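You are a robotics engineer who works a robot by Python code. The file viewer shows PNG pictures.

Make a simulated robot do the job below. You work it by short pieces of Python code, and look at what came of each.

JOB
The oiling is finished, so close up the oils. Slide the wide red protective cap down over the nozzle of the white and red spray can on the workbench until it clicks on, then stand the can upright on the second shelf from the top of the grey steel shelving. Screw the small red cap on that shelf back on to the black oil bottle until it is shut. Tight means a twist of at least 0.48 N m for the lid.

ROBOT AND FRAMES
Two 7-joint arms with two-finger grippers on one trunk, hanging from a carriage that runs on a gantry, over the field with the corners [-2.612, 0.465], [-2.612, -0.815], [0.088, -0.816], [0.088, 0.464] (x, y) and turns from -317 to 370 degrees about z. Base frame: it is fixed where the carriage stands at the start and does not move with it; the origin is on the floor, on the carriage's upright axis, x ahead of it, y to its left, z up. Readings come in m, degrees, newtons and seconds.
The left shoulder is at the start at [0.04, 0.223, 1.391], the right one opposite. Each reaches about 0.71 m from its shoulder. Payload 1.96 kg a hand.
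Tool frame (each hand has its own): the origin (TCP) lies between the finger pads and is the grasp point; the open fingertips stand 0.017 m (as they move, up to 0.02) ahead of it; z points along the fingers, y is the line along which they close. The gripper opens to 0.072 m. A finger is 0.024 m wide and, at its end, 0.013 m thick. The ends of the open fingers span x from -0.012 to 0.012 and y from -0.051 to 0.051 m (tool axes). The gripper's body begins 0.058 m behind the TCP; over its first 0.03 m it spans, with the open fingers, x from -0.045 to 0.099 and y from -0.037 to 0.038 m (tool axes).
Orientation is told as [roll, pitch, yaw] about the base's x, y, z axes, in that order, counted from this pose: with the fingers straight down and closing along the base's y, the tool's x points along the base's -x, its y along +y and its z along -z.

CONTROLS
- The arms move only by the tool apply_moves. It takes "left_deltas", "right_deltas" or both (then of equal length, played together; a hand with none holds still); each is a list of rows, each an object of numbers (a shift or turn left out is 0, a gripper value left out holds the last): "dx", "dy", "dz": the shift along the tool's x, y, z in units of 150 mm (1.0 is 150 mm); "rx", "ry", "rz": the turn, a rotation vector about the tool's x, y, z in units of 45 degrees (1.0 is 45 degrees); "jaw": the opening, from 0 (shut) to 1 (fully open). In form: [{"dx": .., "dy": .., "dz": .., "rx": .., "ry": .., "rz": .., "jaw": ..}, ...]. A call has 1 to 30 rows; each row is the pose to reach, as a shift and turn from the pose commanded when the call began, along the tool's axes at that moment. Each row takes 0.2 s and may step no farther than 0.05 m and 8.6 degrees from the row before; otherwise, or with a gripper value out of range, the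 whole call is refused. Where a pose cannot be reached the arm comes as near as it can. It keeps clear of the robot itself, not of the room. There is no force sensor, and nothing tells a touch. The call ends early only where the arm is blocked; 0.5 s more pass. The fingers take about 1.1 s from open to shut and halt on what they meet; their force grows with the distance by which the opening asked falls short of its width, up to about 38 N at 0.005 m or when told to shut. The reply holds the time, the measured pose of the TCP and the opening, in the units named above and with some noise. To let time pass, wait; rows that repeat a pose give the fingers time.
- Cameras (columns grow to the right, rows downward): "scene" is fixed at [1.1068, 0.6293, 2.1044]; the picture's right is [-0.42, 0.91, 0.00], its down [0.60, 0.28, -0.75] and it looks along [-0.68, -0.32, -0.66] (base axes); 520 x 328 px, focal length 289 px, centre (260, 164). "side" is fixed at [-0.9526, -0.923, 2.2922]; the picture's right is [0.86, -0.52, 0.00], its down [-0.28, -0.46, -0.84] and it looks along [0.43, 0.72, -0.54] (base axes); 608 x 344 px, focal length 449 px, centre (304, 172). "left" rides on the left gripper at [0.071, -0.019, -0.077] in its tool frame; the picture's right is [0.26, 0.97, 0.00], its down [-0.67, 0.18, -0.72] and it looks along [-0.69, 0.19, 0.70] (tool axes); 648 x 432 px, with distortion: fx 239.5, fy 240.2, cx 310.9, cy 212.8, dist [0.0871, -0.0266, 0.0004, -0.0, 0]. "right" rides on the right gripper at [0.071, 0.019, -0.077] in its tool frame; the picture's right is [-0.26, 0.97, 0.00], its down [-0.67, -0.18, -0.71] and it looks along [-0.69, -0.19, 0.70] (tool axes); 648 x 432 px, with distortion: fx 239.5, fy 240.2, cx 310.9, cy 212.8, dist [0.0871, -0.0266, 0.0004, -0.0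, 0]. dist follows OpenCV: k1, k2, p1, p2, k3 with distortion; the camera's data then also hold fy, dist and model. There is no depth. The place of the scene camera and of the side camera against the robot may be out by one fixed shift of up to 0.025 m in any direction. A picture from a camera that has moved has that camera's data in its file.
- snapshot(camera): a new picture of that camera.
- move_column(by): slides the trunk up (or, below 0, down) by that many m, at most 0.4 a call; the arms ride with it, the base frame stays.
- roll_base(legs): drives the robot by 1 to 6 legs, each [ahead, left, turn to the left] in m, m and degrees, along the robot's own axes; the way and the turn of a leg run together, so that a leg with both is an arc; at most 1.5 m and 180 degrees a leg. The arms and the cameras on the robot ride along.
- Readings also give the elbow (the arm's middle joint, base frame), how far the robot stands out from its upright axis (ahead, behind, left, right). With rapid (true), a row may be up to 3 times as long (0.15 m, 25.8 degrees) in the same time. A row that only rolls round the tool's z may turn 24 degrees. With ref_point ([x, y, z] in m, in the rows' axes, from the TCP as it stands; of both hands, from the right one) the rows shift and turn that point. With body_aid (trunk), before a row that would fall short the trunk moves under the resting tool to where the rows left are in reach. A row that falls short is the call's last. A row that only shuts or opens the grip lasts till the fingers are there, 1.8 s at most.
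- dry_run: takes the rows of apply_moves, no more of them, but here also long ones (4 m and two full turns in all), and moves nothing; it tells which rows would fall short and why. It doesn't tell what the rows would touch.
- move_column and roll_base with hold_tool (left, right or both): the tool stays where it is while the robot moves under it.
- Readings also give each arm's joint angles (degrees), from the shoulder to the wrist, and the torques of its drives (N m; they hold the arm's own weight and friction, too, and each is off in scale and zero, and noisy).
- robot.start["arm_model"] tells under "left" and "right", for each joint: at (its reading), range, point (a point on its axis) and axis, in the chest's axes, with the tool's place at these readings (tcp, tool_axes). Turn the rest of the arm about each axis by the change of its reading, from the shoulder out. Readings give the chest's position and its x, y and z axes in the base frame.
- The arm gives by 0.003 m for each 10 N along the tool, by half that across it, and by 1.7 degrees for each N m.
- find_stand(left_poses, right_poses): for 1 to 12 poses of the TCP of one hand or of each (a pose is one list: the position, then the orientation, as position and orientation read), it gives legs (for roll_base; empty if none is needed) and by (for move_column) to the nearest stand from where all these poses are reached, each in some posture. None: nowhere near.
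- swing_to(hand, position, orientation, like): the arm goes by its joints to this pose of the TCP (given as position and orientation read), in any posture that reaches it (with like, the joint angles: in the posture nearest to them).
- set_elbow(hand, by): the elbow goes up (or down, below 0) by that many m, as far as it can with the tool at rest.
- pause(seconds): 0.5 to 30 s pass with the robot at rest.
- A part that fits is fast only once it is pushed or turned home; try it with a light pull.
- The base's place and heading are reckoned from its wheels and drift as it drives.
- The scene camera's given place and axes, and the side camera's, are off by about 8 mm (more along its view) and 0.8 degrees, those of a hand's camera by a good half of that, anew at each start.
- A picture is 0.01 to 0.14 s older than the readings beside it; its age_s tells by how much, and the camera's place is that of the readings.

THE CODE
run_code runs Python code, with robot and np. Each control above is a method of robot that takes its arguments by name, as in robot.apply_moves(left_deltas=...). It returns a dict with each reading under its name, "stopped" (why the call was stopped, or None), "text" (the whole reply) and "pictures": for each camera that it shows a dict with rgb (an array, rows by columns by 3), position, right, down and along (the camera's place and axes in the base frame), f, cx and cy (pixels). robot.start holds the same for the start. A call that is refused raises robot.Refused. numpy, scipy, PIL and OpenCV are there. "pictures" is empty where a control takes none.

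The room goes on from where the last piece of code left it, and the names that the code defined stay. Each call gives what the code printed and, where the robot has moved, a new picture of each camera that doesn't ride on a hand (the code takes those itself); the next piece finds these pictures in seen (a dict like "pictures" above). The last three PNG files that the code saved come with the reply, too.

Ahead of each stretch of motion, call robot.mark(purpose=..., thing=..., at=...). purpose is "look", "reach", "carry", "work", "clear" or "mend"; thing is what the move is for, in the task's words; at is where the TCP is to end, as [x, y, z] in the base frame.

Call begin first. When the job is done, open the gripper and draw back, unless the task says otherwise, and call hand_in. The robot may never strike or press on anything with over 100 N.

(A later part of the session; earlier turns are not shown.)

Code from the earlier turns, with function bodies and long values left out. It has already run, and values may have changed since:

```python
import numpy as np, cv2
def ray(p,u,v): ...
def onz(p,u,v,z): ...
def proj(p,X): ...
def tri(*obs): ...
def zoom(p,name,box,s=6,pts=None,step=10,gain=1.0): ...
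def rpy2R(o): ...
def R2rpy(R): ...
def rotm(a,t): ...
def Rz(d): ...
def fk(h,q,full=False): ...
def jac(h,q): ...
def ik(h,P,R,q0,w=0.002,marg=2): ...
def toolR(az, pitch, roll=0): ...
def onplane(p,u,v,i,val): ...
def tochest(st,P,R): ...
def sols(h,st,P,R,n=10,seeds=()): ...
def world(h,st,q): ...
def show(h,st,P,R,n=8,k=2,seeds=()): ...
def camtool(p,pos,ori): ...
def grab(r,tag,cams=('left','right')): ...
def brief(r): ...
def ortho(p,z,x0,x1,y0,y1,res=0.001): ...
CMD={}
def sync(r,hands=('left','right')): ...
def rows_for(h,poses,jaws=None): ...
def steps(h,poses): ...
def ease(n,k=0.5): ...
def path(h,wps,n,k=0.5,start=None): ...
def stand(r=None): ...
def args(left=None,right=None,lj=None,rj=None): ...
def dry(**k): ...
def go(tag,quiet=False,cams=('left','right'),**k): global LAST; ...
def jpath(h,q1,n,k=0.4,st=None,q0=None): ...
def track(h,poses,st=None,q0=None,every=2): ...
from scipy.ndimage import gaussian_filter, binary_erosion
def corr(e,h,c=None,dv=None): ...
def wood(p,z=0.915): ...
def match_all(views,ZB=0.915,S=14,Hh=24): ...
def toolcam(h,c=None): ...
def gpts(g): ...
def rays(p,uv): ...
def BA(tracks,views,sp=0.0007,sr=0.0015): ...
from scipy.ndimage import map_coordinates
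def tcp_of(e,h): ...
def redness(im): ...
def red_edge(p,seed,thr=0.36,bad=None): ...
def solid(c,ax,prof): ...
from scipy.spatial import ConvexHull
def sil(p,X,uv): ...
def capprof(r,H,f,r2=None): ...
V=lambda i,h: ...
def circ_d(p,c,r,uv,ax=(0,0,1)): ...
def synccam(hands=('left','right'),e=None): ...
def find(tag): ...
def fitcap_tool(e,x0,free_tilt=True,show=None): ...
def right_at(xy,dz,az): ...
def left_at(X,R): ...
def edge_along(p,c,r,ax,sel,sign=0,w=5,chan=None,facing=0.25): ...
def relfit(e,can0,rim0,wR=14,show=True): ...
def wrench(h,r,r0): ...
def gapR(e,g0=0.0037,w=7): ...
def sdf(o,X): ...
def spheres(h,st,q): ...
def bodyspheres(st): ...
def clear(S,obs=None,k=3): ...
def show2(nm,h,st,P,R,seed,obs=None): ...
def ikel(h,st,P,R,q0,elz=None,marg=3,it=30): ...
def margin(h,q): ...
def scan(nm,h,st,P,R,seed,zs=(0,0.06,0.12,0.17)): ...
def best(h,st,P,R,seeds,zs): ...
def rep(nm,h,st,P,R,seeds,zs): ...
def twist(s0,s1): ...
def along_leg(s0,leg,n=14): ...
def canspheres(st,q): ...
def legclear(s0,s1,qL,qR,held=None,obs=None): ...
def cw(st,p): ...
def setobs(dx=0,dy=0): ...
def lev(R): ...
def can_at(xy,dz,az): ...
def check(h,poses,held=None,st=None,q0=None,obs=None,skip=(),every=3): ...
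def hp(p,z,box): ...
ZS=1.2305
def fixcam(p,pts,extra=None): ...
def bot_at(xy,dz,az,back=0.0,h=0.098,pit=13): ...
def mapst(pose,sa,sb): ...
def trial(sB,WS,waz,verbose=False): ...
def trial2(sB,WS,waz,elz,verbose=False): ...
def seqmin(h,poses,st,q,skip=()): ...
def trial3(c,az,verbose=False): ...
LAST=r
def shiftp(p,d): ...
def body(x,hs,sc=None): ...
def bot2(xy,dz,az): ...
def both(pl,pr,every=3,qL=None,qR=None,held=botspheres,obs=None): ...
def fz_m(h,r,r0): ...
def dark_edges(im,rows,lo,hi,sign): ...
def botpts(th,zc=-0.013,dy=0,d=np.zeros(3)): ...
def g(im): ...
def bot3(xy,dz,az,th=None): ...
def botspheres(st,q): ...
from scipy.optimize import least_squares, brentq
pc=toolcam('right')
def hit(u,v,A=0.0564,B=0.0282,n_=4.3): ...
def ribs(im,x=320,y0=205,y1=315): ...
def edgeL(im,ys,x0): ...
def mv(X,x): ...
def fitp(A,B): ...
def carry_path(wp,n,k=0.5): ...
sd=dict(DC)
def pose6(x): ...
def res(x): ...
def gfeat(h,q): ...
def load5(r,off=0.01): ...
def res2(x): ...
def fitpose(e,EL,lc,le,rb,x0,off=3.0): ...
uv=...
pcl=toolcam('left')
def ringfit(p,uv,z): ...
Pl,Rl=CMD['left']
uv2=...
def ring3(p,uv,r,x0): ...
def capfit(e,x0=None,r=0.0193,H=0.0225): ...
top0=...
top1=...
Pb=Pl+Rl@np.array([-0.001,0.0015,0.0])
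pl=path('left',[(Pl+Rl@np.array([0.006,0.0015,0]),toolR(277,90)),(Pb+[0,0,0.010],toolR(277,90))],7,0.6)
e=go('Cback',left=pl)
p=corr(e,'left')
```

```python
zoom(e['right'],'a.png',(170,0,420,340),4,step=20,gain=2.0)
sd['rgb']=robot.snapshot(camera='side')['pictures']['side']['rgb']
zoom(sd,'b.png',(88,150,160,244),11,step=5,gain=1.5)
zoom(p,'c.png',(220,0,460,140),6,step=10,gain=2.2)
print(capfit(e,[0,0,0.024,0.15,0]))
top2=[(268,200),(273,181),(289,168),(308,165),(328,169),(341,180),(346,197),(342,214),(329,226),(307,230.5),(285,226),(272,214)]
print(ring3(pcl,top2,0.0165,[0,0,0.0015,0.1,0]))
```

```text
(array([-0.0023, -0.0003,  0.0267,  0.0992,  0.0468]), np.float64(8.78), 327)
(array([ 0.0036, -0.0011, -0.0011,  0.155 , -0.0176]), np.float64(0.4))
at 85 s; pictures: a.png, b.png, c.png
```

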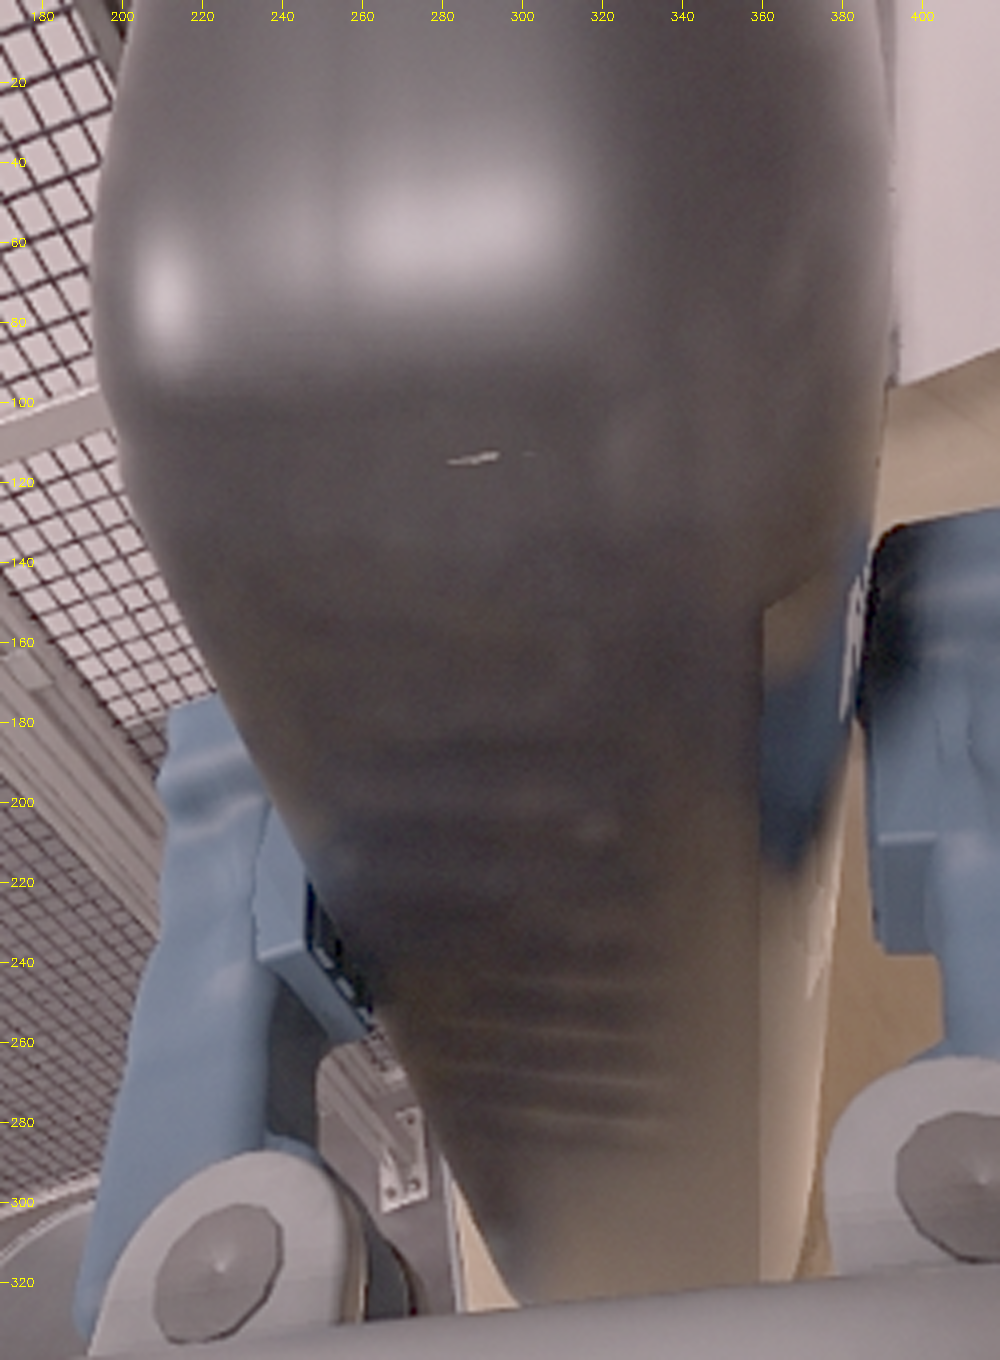

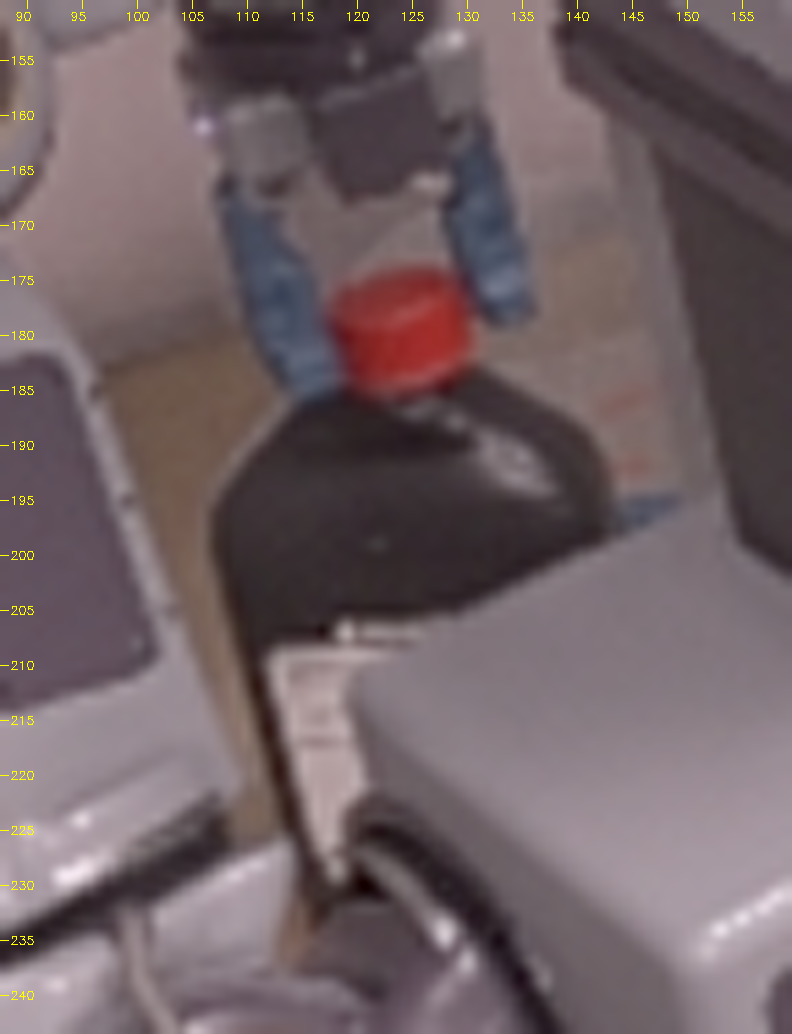

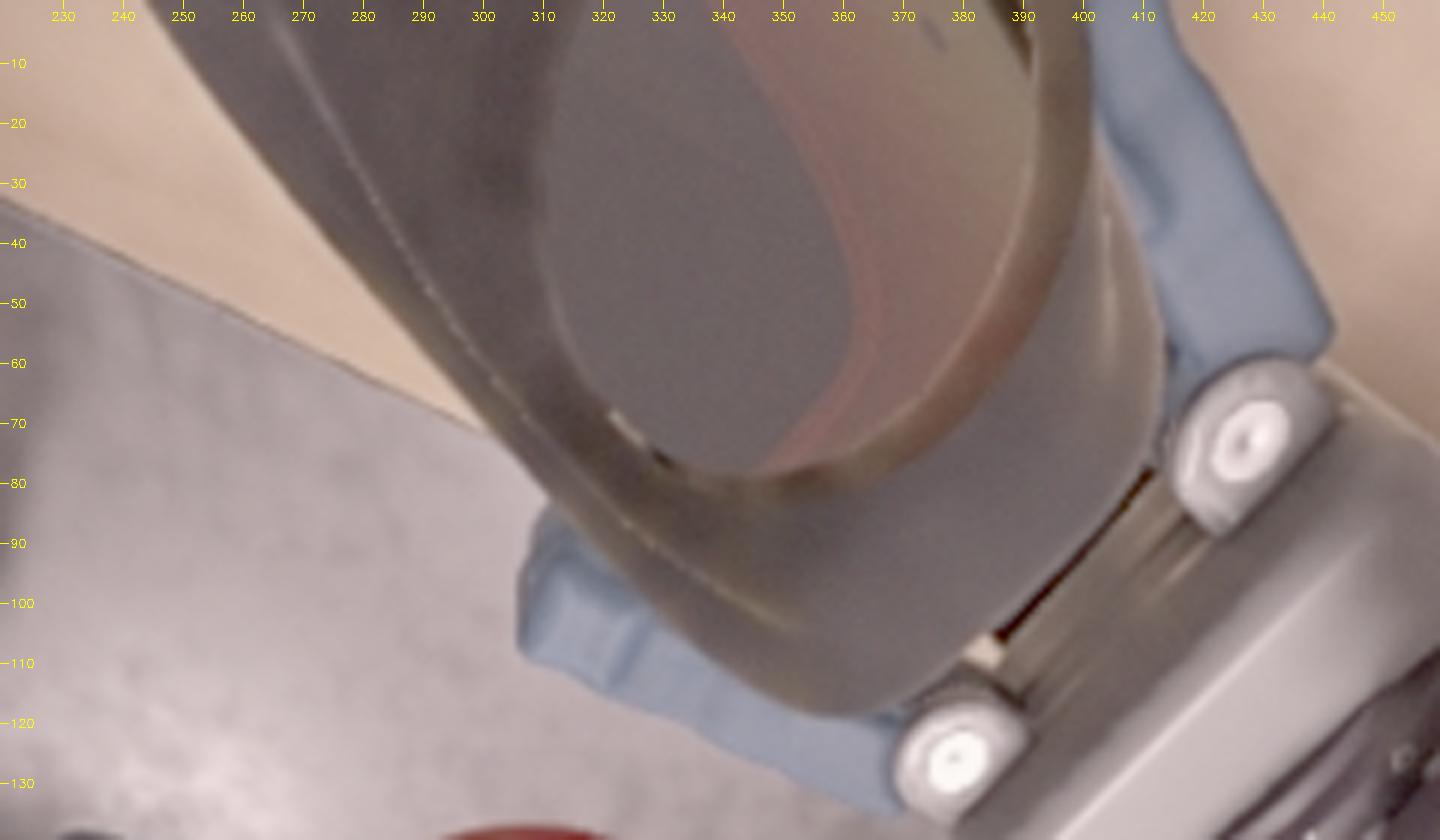

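```python
def bpose(x):
    # x: base xyz, yaw az (deg), lean toward far side (deg), lean sideways (deg)
    Rb=Rz(x[3])@rotm([0,1,0],np.radians(x[4]))@rotm([1,0,0],np.radians(x[5]));return np.array(x[:3]),Rb
def shape(A,B,n_,Hs): return body(np.r_[0,0,0,A,B,n_],[(0,.003),(.005,0),(Hs,0)])-[0,0,ZS]
LCb=np.array([-0.0516,-0.0212,0.1335])
def wcam(e,h):
    p=corr(e,h);P,_=tcp_of(e,h);p['position']=p['position']+(np.array(e['r'][h+'_position'])-P)/2;return p
ELr=np.array([(208,140),(216,157),(224,174),(232,188),(241,203),(248,217),(256,234),(264,251),(272,268),(280,286),(288,303),(297,320)],float)
ERr=np.array([(379,220),(377,245),(375,268),(371,300),(368,318)],float)
ELl=np.array([(249,6),(260,20),(273,37),(286,54),(299,70),(313,87),(328,102)],float)
pr_=wcam(e,'right');pl_=wcam(e,'left')
def res(x):
    b,Rb=bpose(x);X=b+shape(0.0564,0.027,4.3,0.152)@Rb.T
    l0=proj(pr_,b+Rb@LCb)[0];l1=proj(pr_,b+Rb@(LCb-[0,0,0.08]))[0];dl=(l1-l0)/np.linalg.norm(l1-l0)
    return np.r_[sil(pr_,X,ELr)-1.5,sil(pr_,X,ERr)-1,2*(l0-[360.5,151.5]),np.cross(dl,np.array([359.5,318])-l0),0.5*sil(pl_,X,ELl)]
s=least_squares(res,[-0.825,0.445,ZS,158,0,0],x_scale=[.001,.001,.001,1,1,1]);print(s.x.round(4),s.fun.round(1))
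b,Rb=bpose(s.x);X=b+shape(0.0564,0.027,4.3,0.152)@Rb.T;print('axis',Rb[:,2],'low',X[:,2].min()-ZS,'neck',b+Rb[:,2]*0.215)
N=solid(b+Rb[:,2]*0.215,Rb[:,2],[(0,0.0158)])
zoom(pl_,'c.png',(220,0,460,140),6,step=10,gain=2.2,pts=proj(pl_,np.r_[X,N]))
zoom(sd,'b.png',(88,150,160,244),11,step=5,gain=1.5,pts=proj(sd,np.r_[X,N]))
xb3=s.x
```

```text
[ -0.8264   0.4294   1.2393 158.3984   0.8341   6.7507] [-0.2  0.4  1.   0.2 -1.1 -1.  -0.6 -0.3  0.   0.7  0.8  0.1  3.1  2.3
  1.3 -1.1 -0.8  0.  -0.1  2.8  0.4  0.1  0.4  1.1  1.6  2.   1.7]
axis [0.0298348  0.11461502 0.99296187] low 0.005563102606482628 neck [-0.82002894  0.45400669  1.45276617]
at 85 s; pictures: c.png, b.png
```

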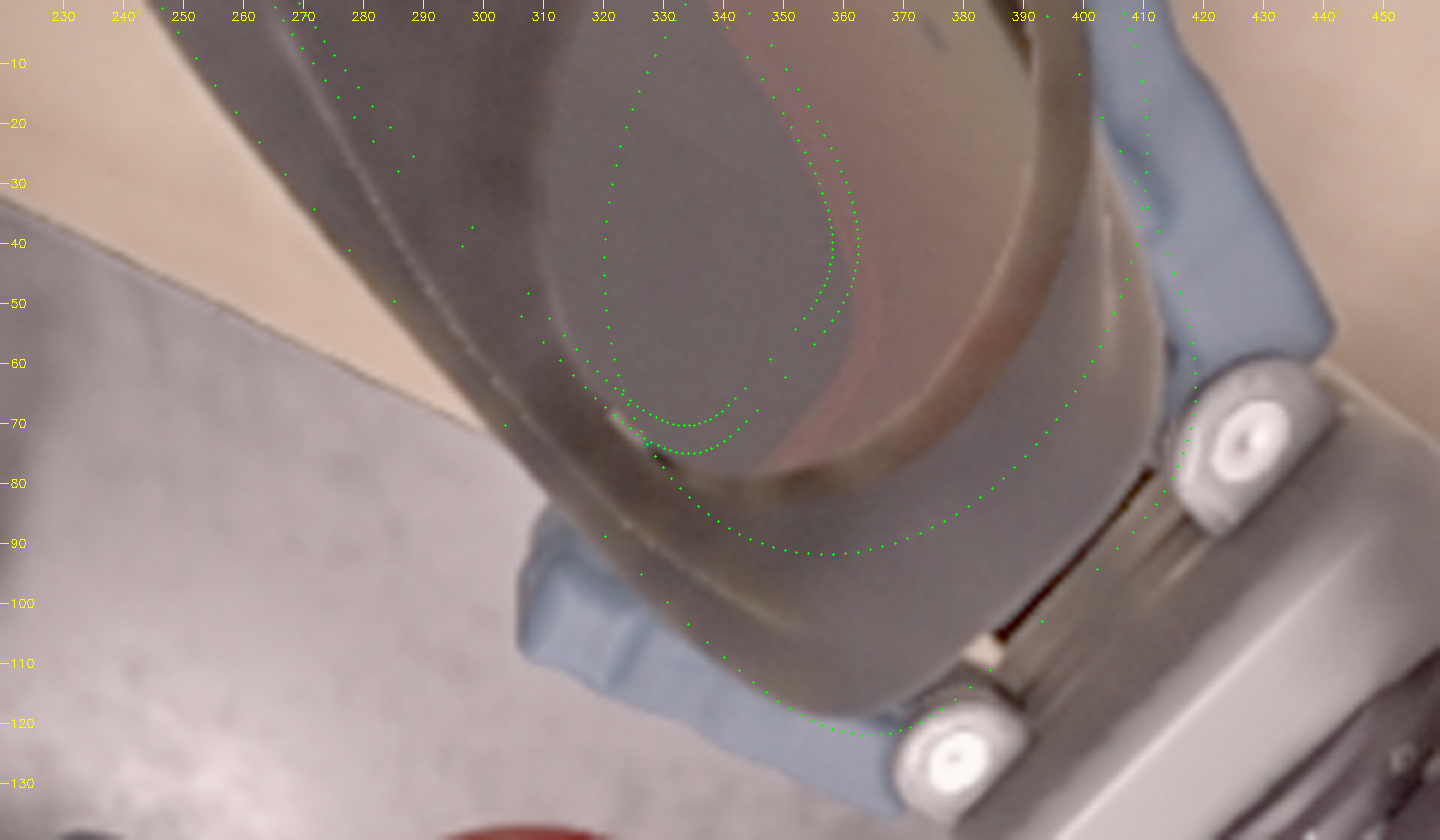

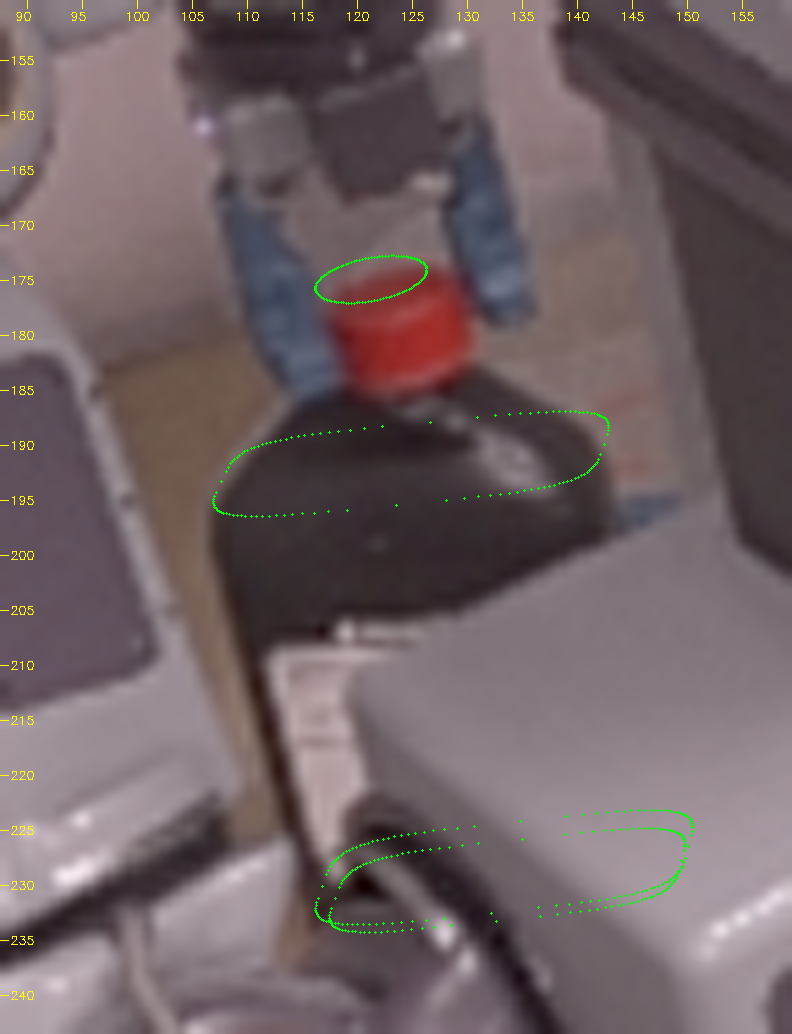

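```python
def capedges(e,c,ax,r=0.0193,H=0.0225):
    img=e['left']['rgb'].astype(float);ch=gaussian_filter(img[...,0]-0.5*(img[...,1]+img[...,2]),0.6)
    X=solid(np.array(c),ax,capprof(r,H,0.002));q=proj(pcl,X);hq=q[ConvexHull(q).vertices];cen=hq.mean(0);out=[]
    for a,b in zip(hq,np.roll(hq,-1,0)):
        m=(a+b)/2;n=np.array([b[1]-a[1],a[0]-b[0]]);n/=np.linalg.norm(n);n*=np.sign(n@(m-cen))
        t=np.arange(-4,4.01,0.2);v=map_coordinates(ch,[m[1]+t*n[1],m[0]+t*n[0]],order=3);gr=np.gradient(v);j=np.argmin(gr)
        if 0<j<len(t)-1 and v[0]-v[-1]>10: out.append(m+t[j]*n)
    return np.array(out)
def hl(e,c,ax,r=0.0163):
    img=gaussian_filter(e['left']['rgb'].astype(float)[...,1],0.6);X=solid(np.array(c),ax,[(0.0225,r)]);q=proj(pcl,X);cen=q.mean(0);out=[]
    for m in q[::3]:
        n=(m-cen)/np.linalg.norm(m-cen);t=np.arange(-3,3.01,0.2);v=map_coordinates(img,[m[1]+t*n[1],m[0]+t*n[0]],order=3);j=np.argmax(v)
        if 2<j<len(t)-3: out.append(m+t[j]*n)
    return np.array(out)
c0=np.array([0.0005,-0.0004,0.024])
for tg,c,ax in(('Cnear',c0,[0,0,-1]),('Bws',c0,[0,0,-1]),('Cback',c0+[-0.0015,0,0.0],[0.16,0,-1])):
    ee=find(tg);E=capedges(ee,c,ax);Hh=hl(ee,c,ax)
    def res(x):
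        a=np.array([x[3],0,-1.]);a/=np.linalg.norm(a);top=x[:3]+a*0.0222;o=[]
        for u,v in Hh:
            oo,d=ray(pcl,u,v);Y=oo+d*((top-oo)@a)/(d@a);o.append((np.linalg.norm(Y-top)-x[4])*2300)
        return np.r_[sil(pcl,solid(x[:3],a,capprof(0.0193,0.0225,0.002)),E),0.7*np.array(o),(x[1]+0.0004)*5000]
    s=least_squares(res,np.r_[c,ax[0],0.0163],x_scale=[.001,.001,.001,.02,.001],loss='soft_l1',f_scale=0.4);print(tg,s.x.round(4),np.std(s.fun).round(2),len(E),len(Hh))
a=np.array([s.x[3],0,-1.])
zoom(ee['left'],'b.png',(250,120,370,245),8,step=10,gain=1.3,pts=np.r_[E,Hh])
```

```text
Cnear [ 0.0011 -0.0003  0.0231 -0.0544  0.0169] 0.62 117 34
Bws [ 0.0013 -0.0002  0.0232 -0.0579  0.0166] 0.76 81 24
Cback [-0.001  -0.0002  0.0233  0.1349  0.0164] 0.6 109 28
at 85 s; pictures: b.png
```

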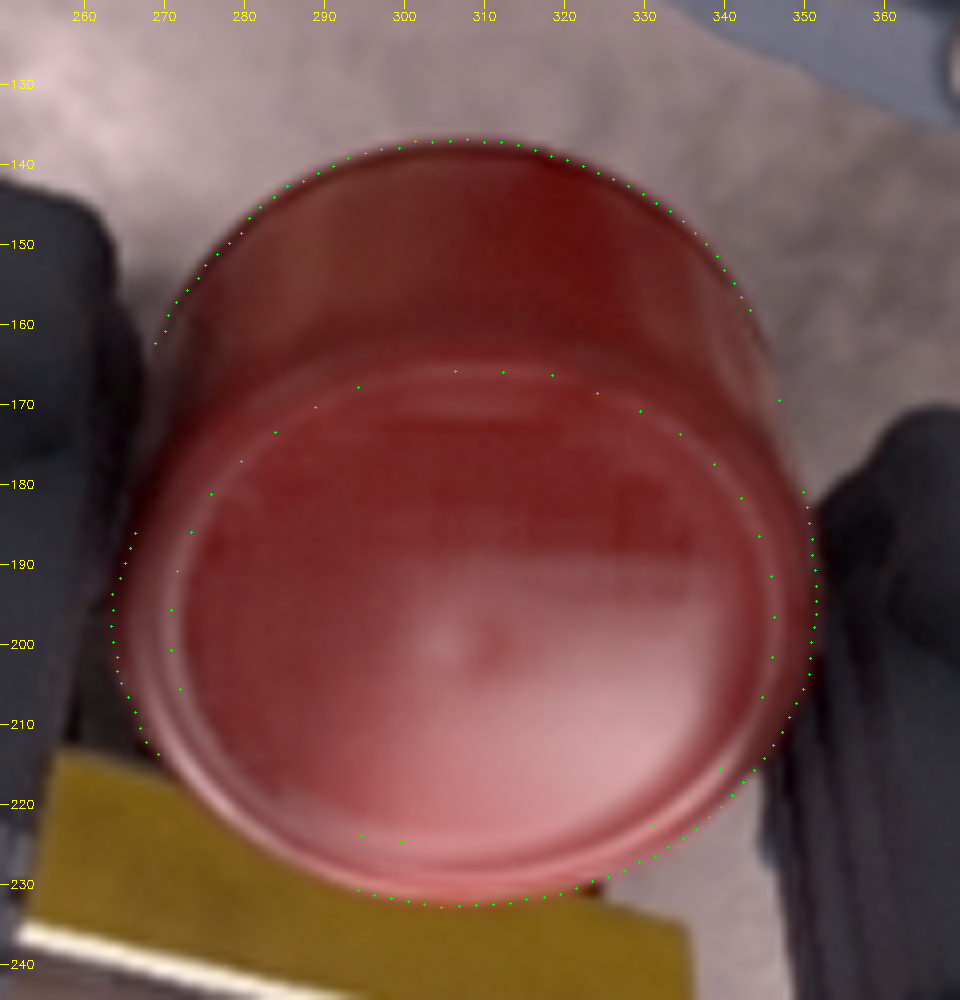

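```python
TILT=9.8
CAPC=np.array([-0.0015,-0.0003,0.0238])   # rim centre in left tool frame
def capR(az,tilt): return toolR(az,90)@rotm([0,1,0],np.radians(tilt))
print('cap axis in world',capR(277,TILT)@np.array([np.sin(np.radians(TILT)),0,-np.cos(np.radians(TILT))]))
def cap_at(C,az,tilt=None):
    R=capR(az,TILT if tilt is None else tilt);return np.array(C,float)-R@CAPC,R
BZ=158.5;dB=np.r_[np.cos(np.radians(BZ)),np.sin(np.radians(BZ)),0];vB=np.r_[dB[1],-dB[0],0]
Pr,Rr=CMD['right'];print(Pr,vB)
Pa=Pr-0.0116*vB-[0,0,0.002]
Rg=toolR(BZ,2,180)
Pg=Pa+0.011*dB
pr=path('right',[(Pa,Rr)],4,0.6)+[(Pa,Rr)]+path('right',[(Pg,Rg)],5,0.6,start=(Pa,Rr))
rj=[0]*4+[1]*6
Pl,Rl=CMD['left'];C0=Pl+Rl@CAPC;print(C0)
C1=np.array([-0.8225,0.3875,1.4600])
pl=path('left',[cap_at(C1,277)],5,0.6);pl=pl+[pl[-1]]*5
both(pl,pr,3,held=None)
dry(left=pl,right=pr,rj=rj)
```

```text
cap axis in world [-5.14632958e-18  5.65801223e-17  1.00000000e+00]
[-0.79235919  0.43097076  1.33631772] [0.36650123 0.93041757 0.        ]
[-0.81855562  0.3976341   1.4584    ]
0 L [151   0  69  87  73 -61 165] (0.022, 'topbeam', 'fore') R [ 89  50  46 133 -42  12  61] (0.031, 'jug', 'finger') (0.06, 'finger', 'cam') 
3 L [149   6  80  96  78 -49 171] (0.039, 'topbeam', 'fore') R [ 88  49  46 134 -43  13  59] (0.04, 'jug', 'finger') (0.061, 'finger', 'cam') 
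6 L [146   7  84  97  83 -45 171] (0.04, 'topbeam', 'fore') R [ 86  47  47 136 -45  19  56] (0.039, 'jug', 'finger') (0.057, 'finger', 'cam') 
9 L [146   7  84  97  83 -45 171] (0.04, 'topbeam', 'fore') R [ 82  43  50 137 -50  29  50] (0.038, 'jug', 'finger') (0.048, 'finger', 'cam') 
left 10 max step [0.0039 2.601 ]
right 10 max step [0.0037 2.618 ]
every row is in reach
at 85 s; pictures: scene, side
```

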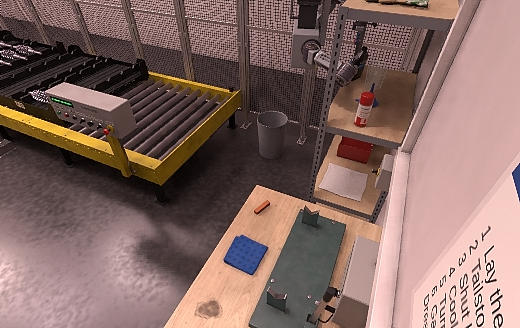

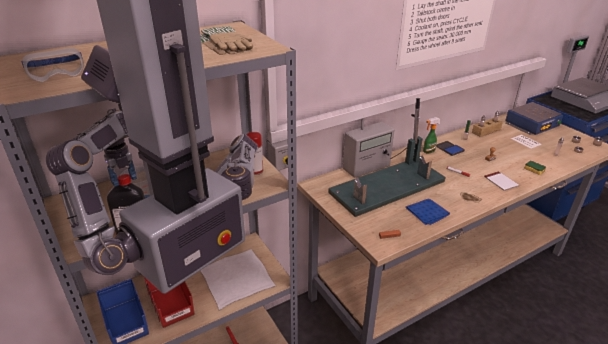

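```python
pl=path('left',[cap_at(C1,273)],5,0.6);pl=pl+[pl[-1]]*5
robot.mark(purpose='mend',thing='black oil bottle',at=[float(x) for x in Pg])
e=go('Bsettle',left=pl,right=pr,rj=rj)
print('load',load5(LAST),LAST["left joints allow a turn about the tool's z of"])
p=corr(e,'left')
zoom(p,'a.png',(0,0,648,432),2,step=50,gain=1.6)
zoom(p,'b.png',(230,0,440,170),6,step=10,gain=2.2)
zoom(e['right'],'c.png',(140,0,480,340),3,step=20,gain=2.0)
```

```text
stopped : None
time : 87.0
left_position : [-0.8221, 0.3859, 1.4835]
left_orientation : [0.1, 9.6, -86.9]
left_finger_gap : 0.0396
left_joint angles : [151.8, 7.6, 76.4, 99.4, 70.9, -50.0, 171.5]
left_joint torques : [10.83, 3.93, 2.63, -3.77, -0.08, 0.27, -0.07]
left_elbow : [-0.9858, 0.1867, 1.6932]
right_position : [-0.805, 0.4239, 1.3341]
right_orientation : [5.5, 88.2, -15.9]
right_finger_gap : 0.072
right_joint angles : [82.3, 43.6, 49.7, 136.9, -50.6, 27.9, 49.5]
right_joint torques : [8.66, -0.36, 4.53, 3.92, -1.79, -0.26, 0.02]
right_elbow : [-0.4163, 0.4345, 1.4219]
robot x, y, heading : [-0.7141, 0.093, 107.1]
chest position : [-0.7142, 0.0948, 1.4662]
left meas-cmd mm [-0.   1.  -0.2] deg [-0.19 -0.11  0.08]
right meas-cmd mm [ 1.8 -0.3 -0.2] deg [0.24 0.13 0.1 ]
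load 1.4 [360.0, 0.0]
at 87 s; pictures: scene, side, a.png, b.png, c.png
```

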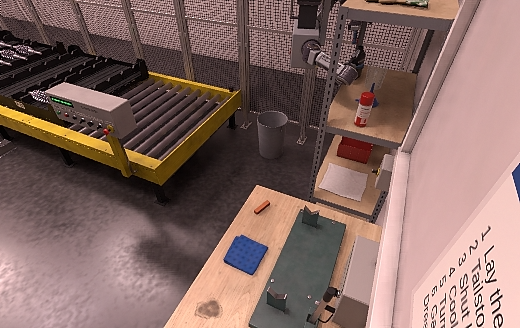

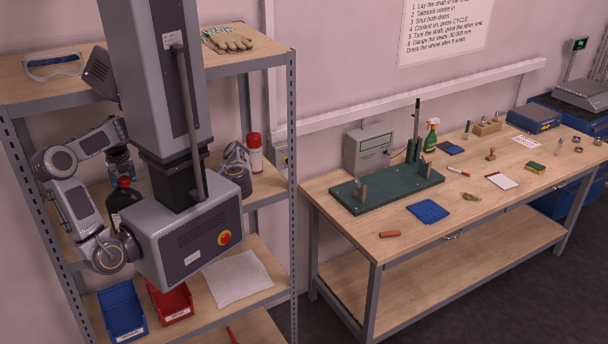

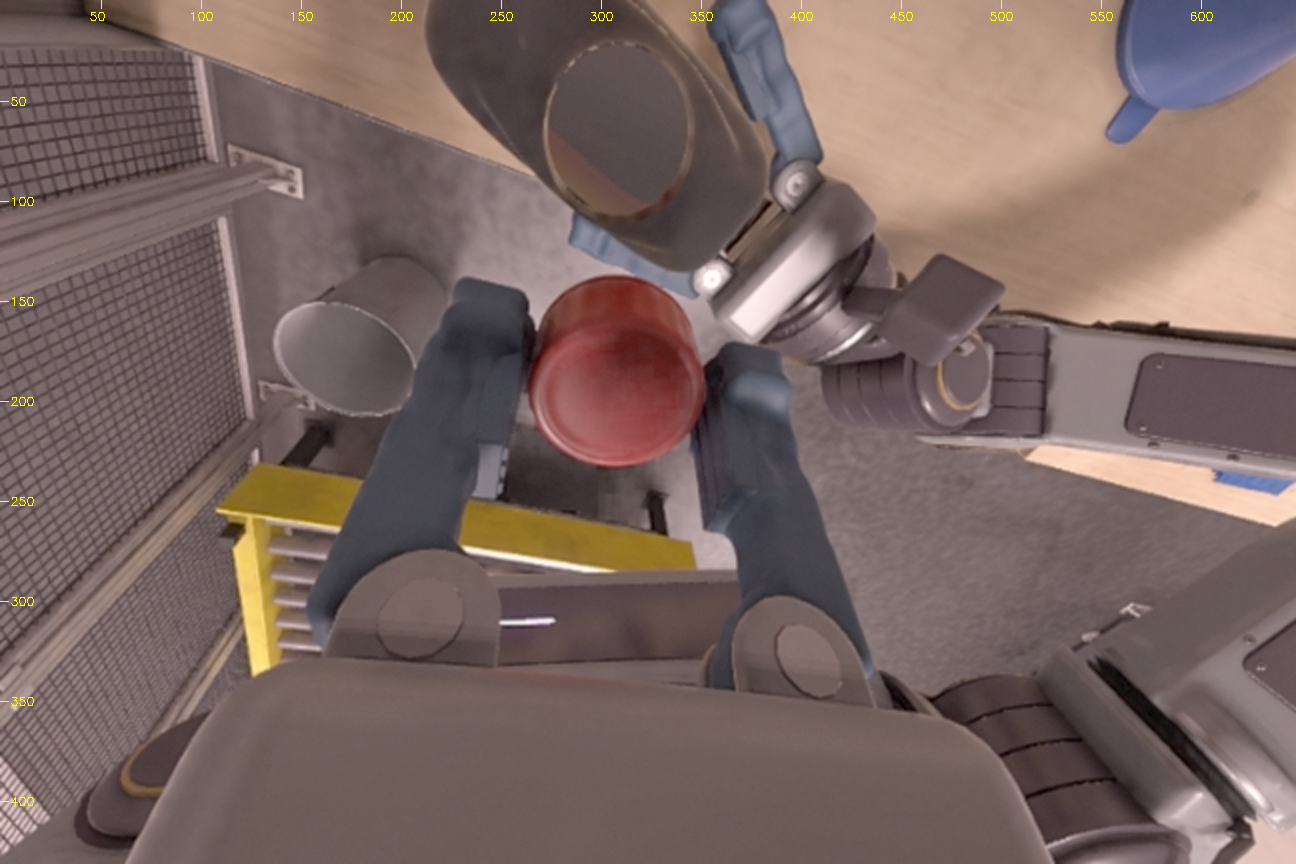

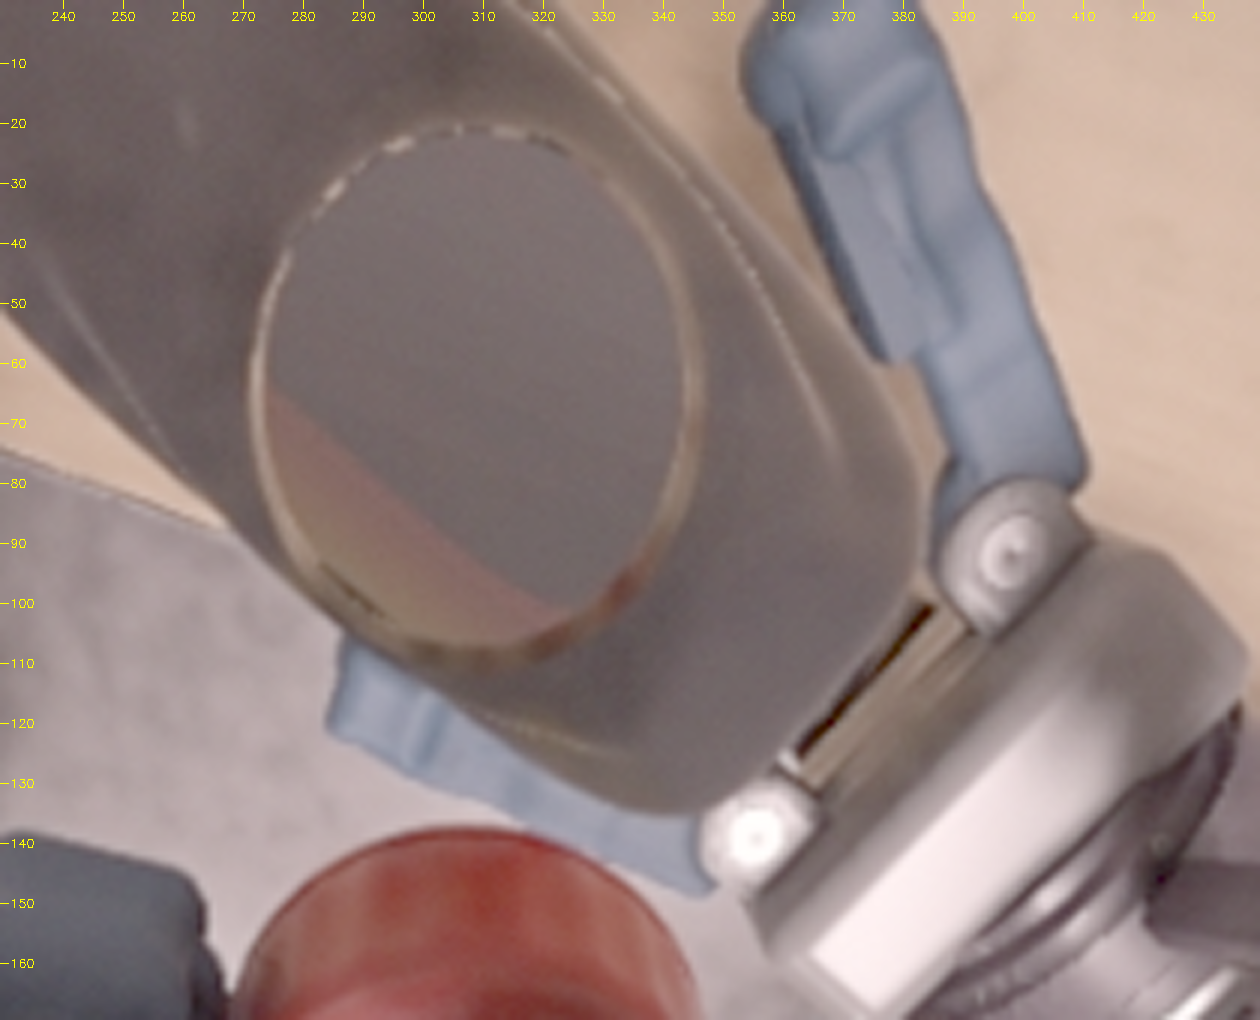

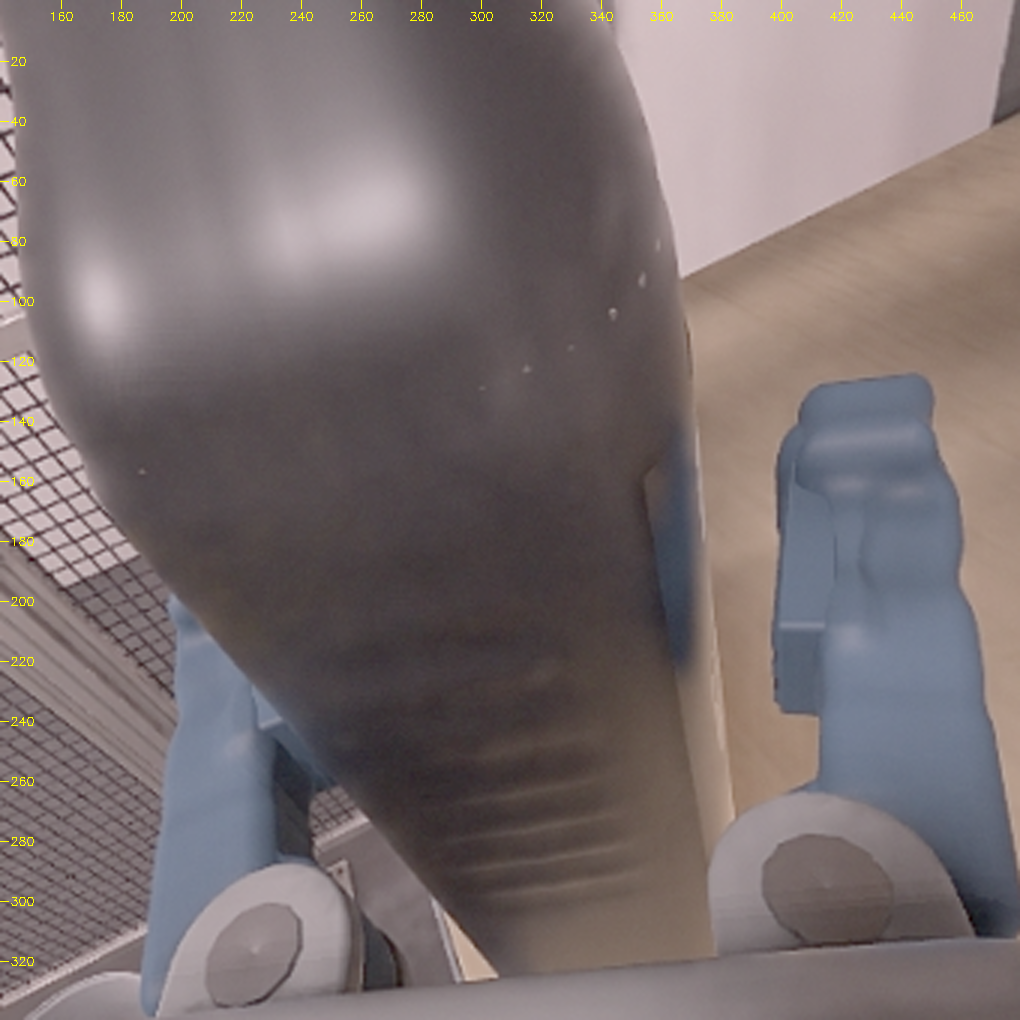

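```python
pr_=wcam(e,'right');pl_=wcam(e,'left')
ELr=np.array([(180,173),(190,186),(204,202),(217,217),(230,231),(245,248),(257,262),(270,277),(282,292),(293,308),(303,322)],float)
ERr=np.array([(373,170),(377,205),(380,235),(384,268)],float)
ELl=np.array([(232,54),(243,65.5),(254,75.5),(266,87),(277,97.5),(297,111),(312,122),(325,131),(340,135.3),(352,129.5),(366,115),(378,100),(382.5,86),(379,70),(372,57),(360,42),(347,27),(335,14),(324,2)],float)
def shape2(A,B,n_,Hs): return body(np.r_[0,0,0,A,B,n_],[(0,.003),(.005,0),(Hs,0)])-[0,0,ZS]
def res(x):
    b,Rb=bpose([x[0],x[1],ZS+x[3],x[2],0,0]);X=b+shape2(x[4],x[5],4.3,0.152)@Rb.T
    l0=proj(pr_,b+Rb@LCb)[0];l1=proj(pr_,b+Rb@(LCb-[0,0,0.08]))[0];dl=(l1-l0)/np.linalg.norm(l1-l0)
    bl=b+np.r_[x[6:8],0]
    return np.r_[sil(pr_,X,ELr),sil(pr_,X,ERr),1*(l0-[354,160]),np.cross(dl,np.array([375,292])-l0),sil(pl_,X-b+bl,ELl),(x[4]-0.0564)*1000,x[6:8]*500]
s=least_squares(res,[-0.8275,0.428,160,0,0.0564,0.027,0,0],x_scale=[.001,.001,1,.001,.001,.001,.001,.001]);print(s.x.round(4),s.fun.round(1))
xb4=s.x;b=np.r_[s.x[:2],ZS]
Pr,Rr=CMD['right'];Pm=(tcp_of(e,'right')[0]+np.array(LAST['right_position']))/2
print('bottle centre in right tool frame',(Rr.T@(b+[0,0,0.104]-Pm)).round(4))
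uv3=[(297,23),(308,21),(320,22.5),(331,29),(340,39),(345,52),(346.5,65),(344,82),(337,96),(327,106),(315,110.5),(302,110),(290,105),(280,96),(273,82),(271,67),(273,52),(279,39),(287,29.5)]
for z in (0.208,0.211,0.214,0.217,0.22):
    x,f=ringfit(pl_,uv3,ZS+z);print(z,x.round(4),np.abs(f).max().round(4))
print('left cam pos',pl_['position'],'bottle in left cam frame',b[:2]+s.x[6:8])
pc1=wcam(find('Cnear'),'left')
for z in (0.208,0.211,0.214,0.217,0.22):
    x,f=ringfit(pc1,uv,ZS+z);print('Cnear',z,x.round(4))
```

```text
[-8.316000e-01  4.302000e-01  1.590698e+02  4.400000e-03  5.770000e-02
  2.790000e-02 -5.900000e-03  5.000000e-04] [ 0.2  1.1  0.9  0.7 -0.1 -0.6 -0.9 -1.4 -1.1  0.4  1.4  0.6  1.2  1.1
  1.4  1.   0.6  1.6 -1.2 -0.5 -0.3  0.6  1.5 -1.  -1.7 -1.2 -0.8 -0.4
  0.1  0.1 -0.2 -0.1  0.3 -0.2 -0.5 -1.1 -1.6  1.3 -3.   0.2]
bottle centre in right tool frame [ 0.001  -0.0041  0.0262]
0.208 [-0.8343  0.4292  0.0174] 0.0003
0.211 [-0.8345  0.4294  0.017 ] 0.0003
0.214 [-0.8347  0.4297  0.0166] 0.0003
0.217 [-0.8349  0.43    0.0162] 0.0003
0.22 [-0.8351  0.4302  0.0158] 0.0003
left cam pos [-0.84341787  0.44046718  1.56960988] bottle in left cam frame [-0.83753035  0.43069177]
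Cnear 0.208 [-0.8219  0.4373  0.0176]
Cnear 0.211 [-0.8226  0.4381  0.0171]
Cnear 0.214 [-0.8232  0.4389  0.0166]
Cnear 0.217 [-0.8238  0.4397  0.0161]
Cnear 0.22 [-0.8245  0.4405  0.0156]
at 87 s; pictures: none, as the robot has not moved
```

```python
for xh in (0.012,0.014,0.016): print(xh,onplane(pc,413,264,0,xh),onplane(pc,415,296,0,xh),onplane(pc,224,317,0,xh),onplane(pc,238,287,0,xh),onplane(pc,400,208,0,xh))
Rm=rpy2R(LAST['right_orientation'])
for uvk in ((398,92),(355.5,139),(376,60)):
    X=onplane(pl_,*uvk,2,Pm[2]+0.014);print('left cam view, right tool frame',(Rr.T@(X-Pm)).round(4))
print('neck in right tool frame by left cam',(Rr.T@(np.array([-0.835,0.430,Pm[2]])-Pm)).round(4))
```

```text
0.012 [ 0.012  0.027 -0.044] [ 0.012  0.025 -0.052] [ 0.012 -0.023 -0.052] [ 0.012 -0.021 -0.044] [ 0.012  0.029 -0.025]
0.014 [ 0.014  0.026 -0.045] [ 0.014  0.025 -0.053] [ 0.014 -0.022 -0.053] [ 0.014 -0.02  -0.045] [ 0.014  0.028 -0.027]
0.016 [ 0.016  0.026 -0.047] [ 0.016  0.024 -0.054] [ 0.016 -0.02  -0.054] [ 0.016 -0.018 -0.046] [ 0.016  0.028 -0.029]
left cam view, right tool frame [ 0.012   0.0236 -0.0478]
left cam view, right tool frame [ 0.0119 -0.0245 -0.0484]
left cam view, right tool frame [ 0.0131  0.0263 -0.0166]
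neck in right tool frame by left cam [ 0.001  -0.0056  0.0293]
at 87 s; pictures: none, as the robot has not moved
```

```python
Pg2=Pr+Rr@np.array([0,-0.0048,0.009])
Rg2=toolR(159,2,180)
pr=path('right',[(Pg2,Rg2)],3,0.5);pr=pr+[pr[-1]]
robot.mark(purpose='reach',thing='black oil bottle',at=[float(x) for x in Pg2])
e=go('Bgrip2',right=pr,rj=[1,1,1,0])
print('load',load5(LAST))
pl_=wcam(e,'left')
zoom(pl_,'b.png',(230,0,440,170),6,step=10,gain=2.2,pts=proj(pl_,solid(np.array([-0.835,0.430,ZS+0.218]),[0,0,1],[(0,0.016)])))
zoom(e['right'],'c.png',(120,0,480,340),3,step=20,gain=2.0)
```

```text
stopped : None
time : 89.0
left_position : [-0.8221, 0.3861, 1.4835]
left_orientation : [0.1, 9.7, -86.9]
left_finger_gap : 0.0396
left_joint angles : [151.8, 7.6, 76.4, 99.4, 70.9, -50.0, 171.5]
left_joint torques : [11.06, 3.75, 2.36, -3.75, 0.01, 0.26, -0.11]
left_elbow : [-0.9858, 0.1867, 1.6932]
right_position : [-0.8169, 0.4229, 1.3326]
right_orientation : [7.2, 88.3, -13.7]
right_finger_gap : 0.0655
right_joint angles : [82.2, 40.9, 50.7, 135.3, -50.4, 29.2, 50.5]
right_joint torques : [9.14, -0.5, 4.63, 3.76, -1.7, -0.5, 0.02]
right_elbow : [-0.4265, 0.4422, 1.4213]
robot x, y, heading : [-0.7141, 0.0931, 107.1]
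chest position : [-0.7142, 0.095, 1.4662]
left meas-cmd mm [-0.   1.2 -0.2] deg [-0.09 -0.1   0.08]
right meas-cmd mm [ 0.1 -0.1 -1.4] deg [0.31 0.22 0.1 ]
load 0.8
at 89 s; pictures: scene, side, b.png, c.png
```

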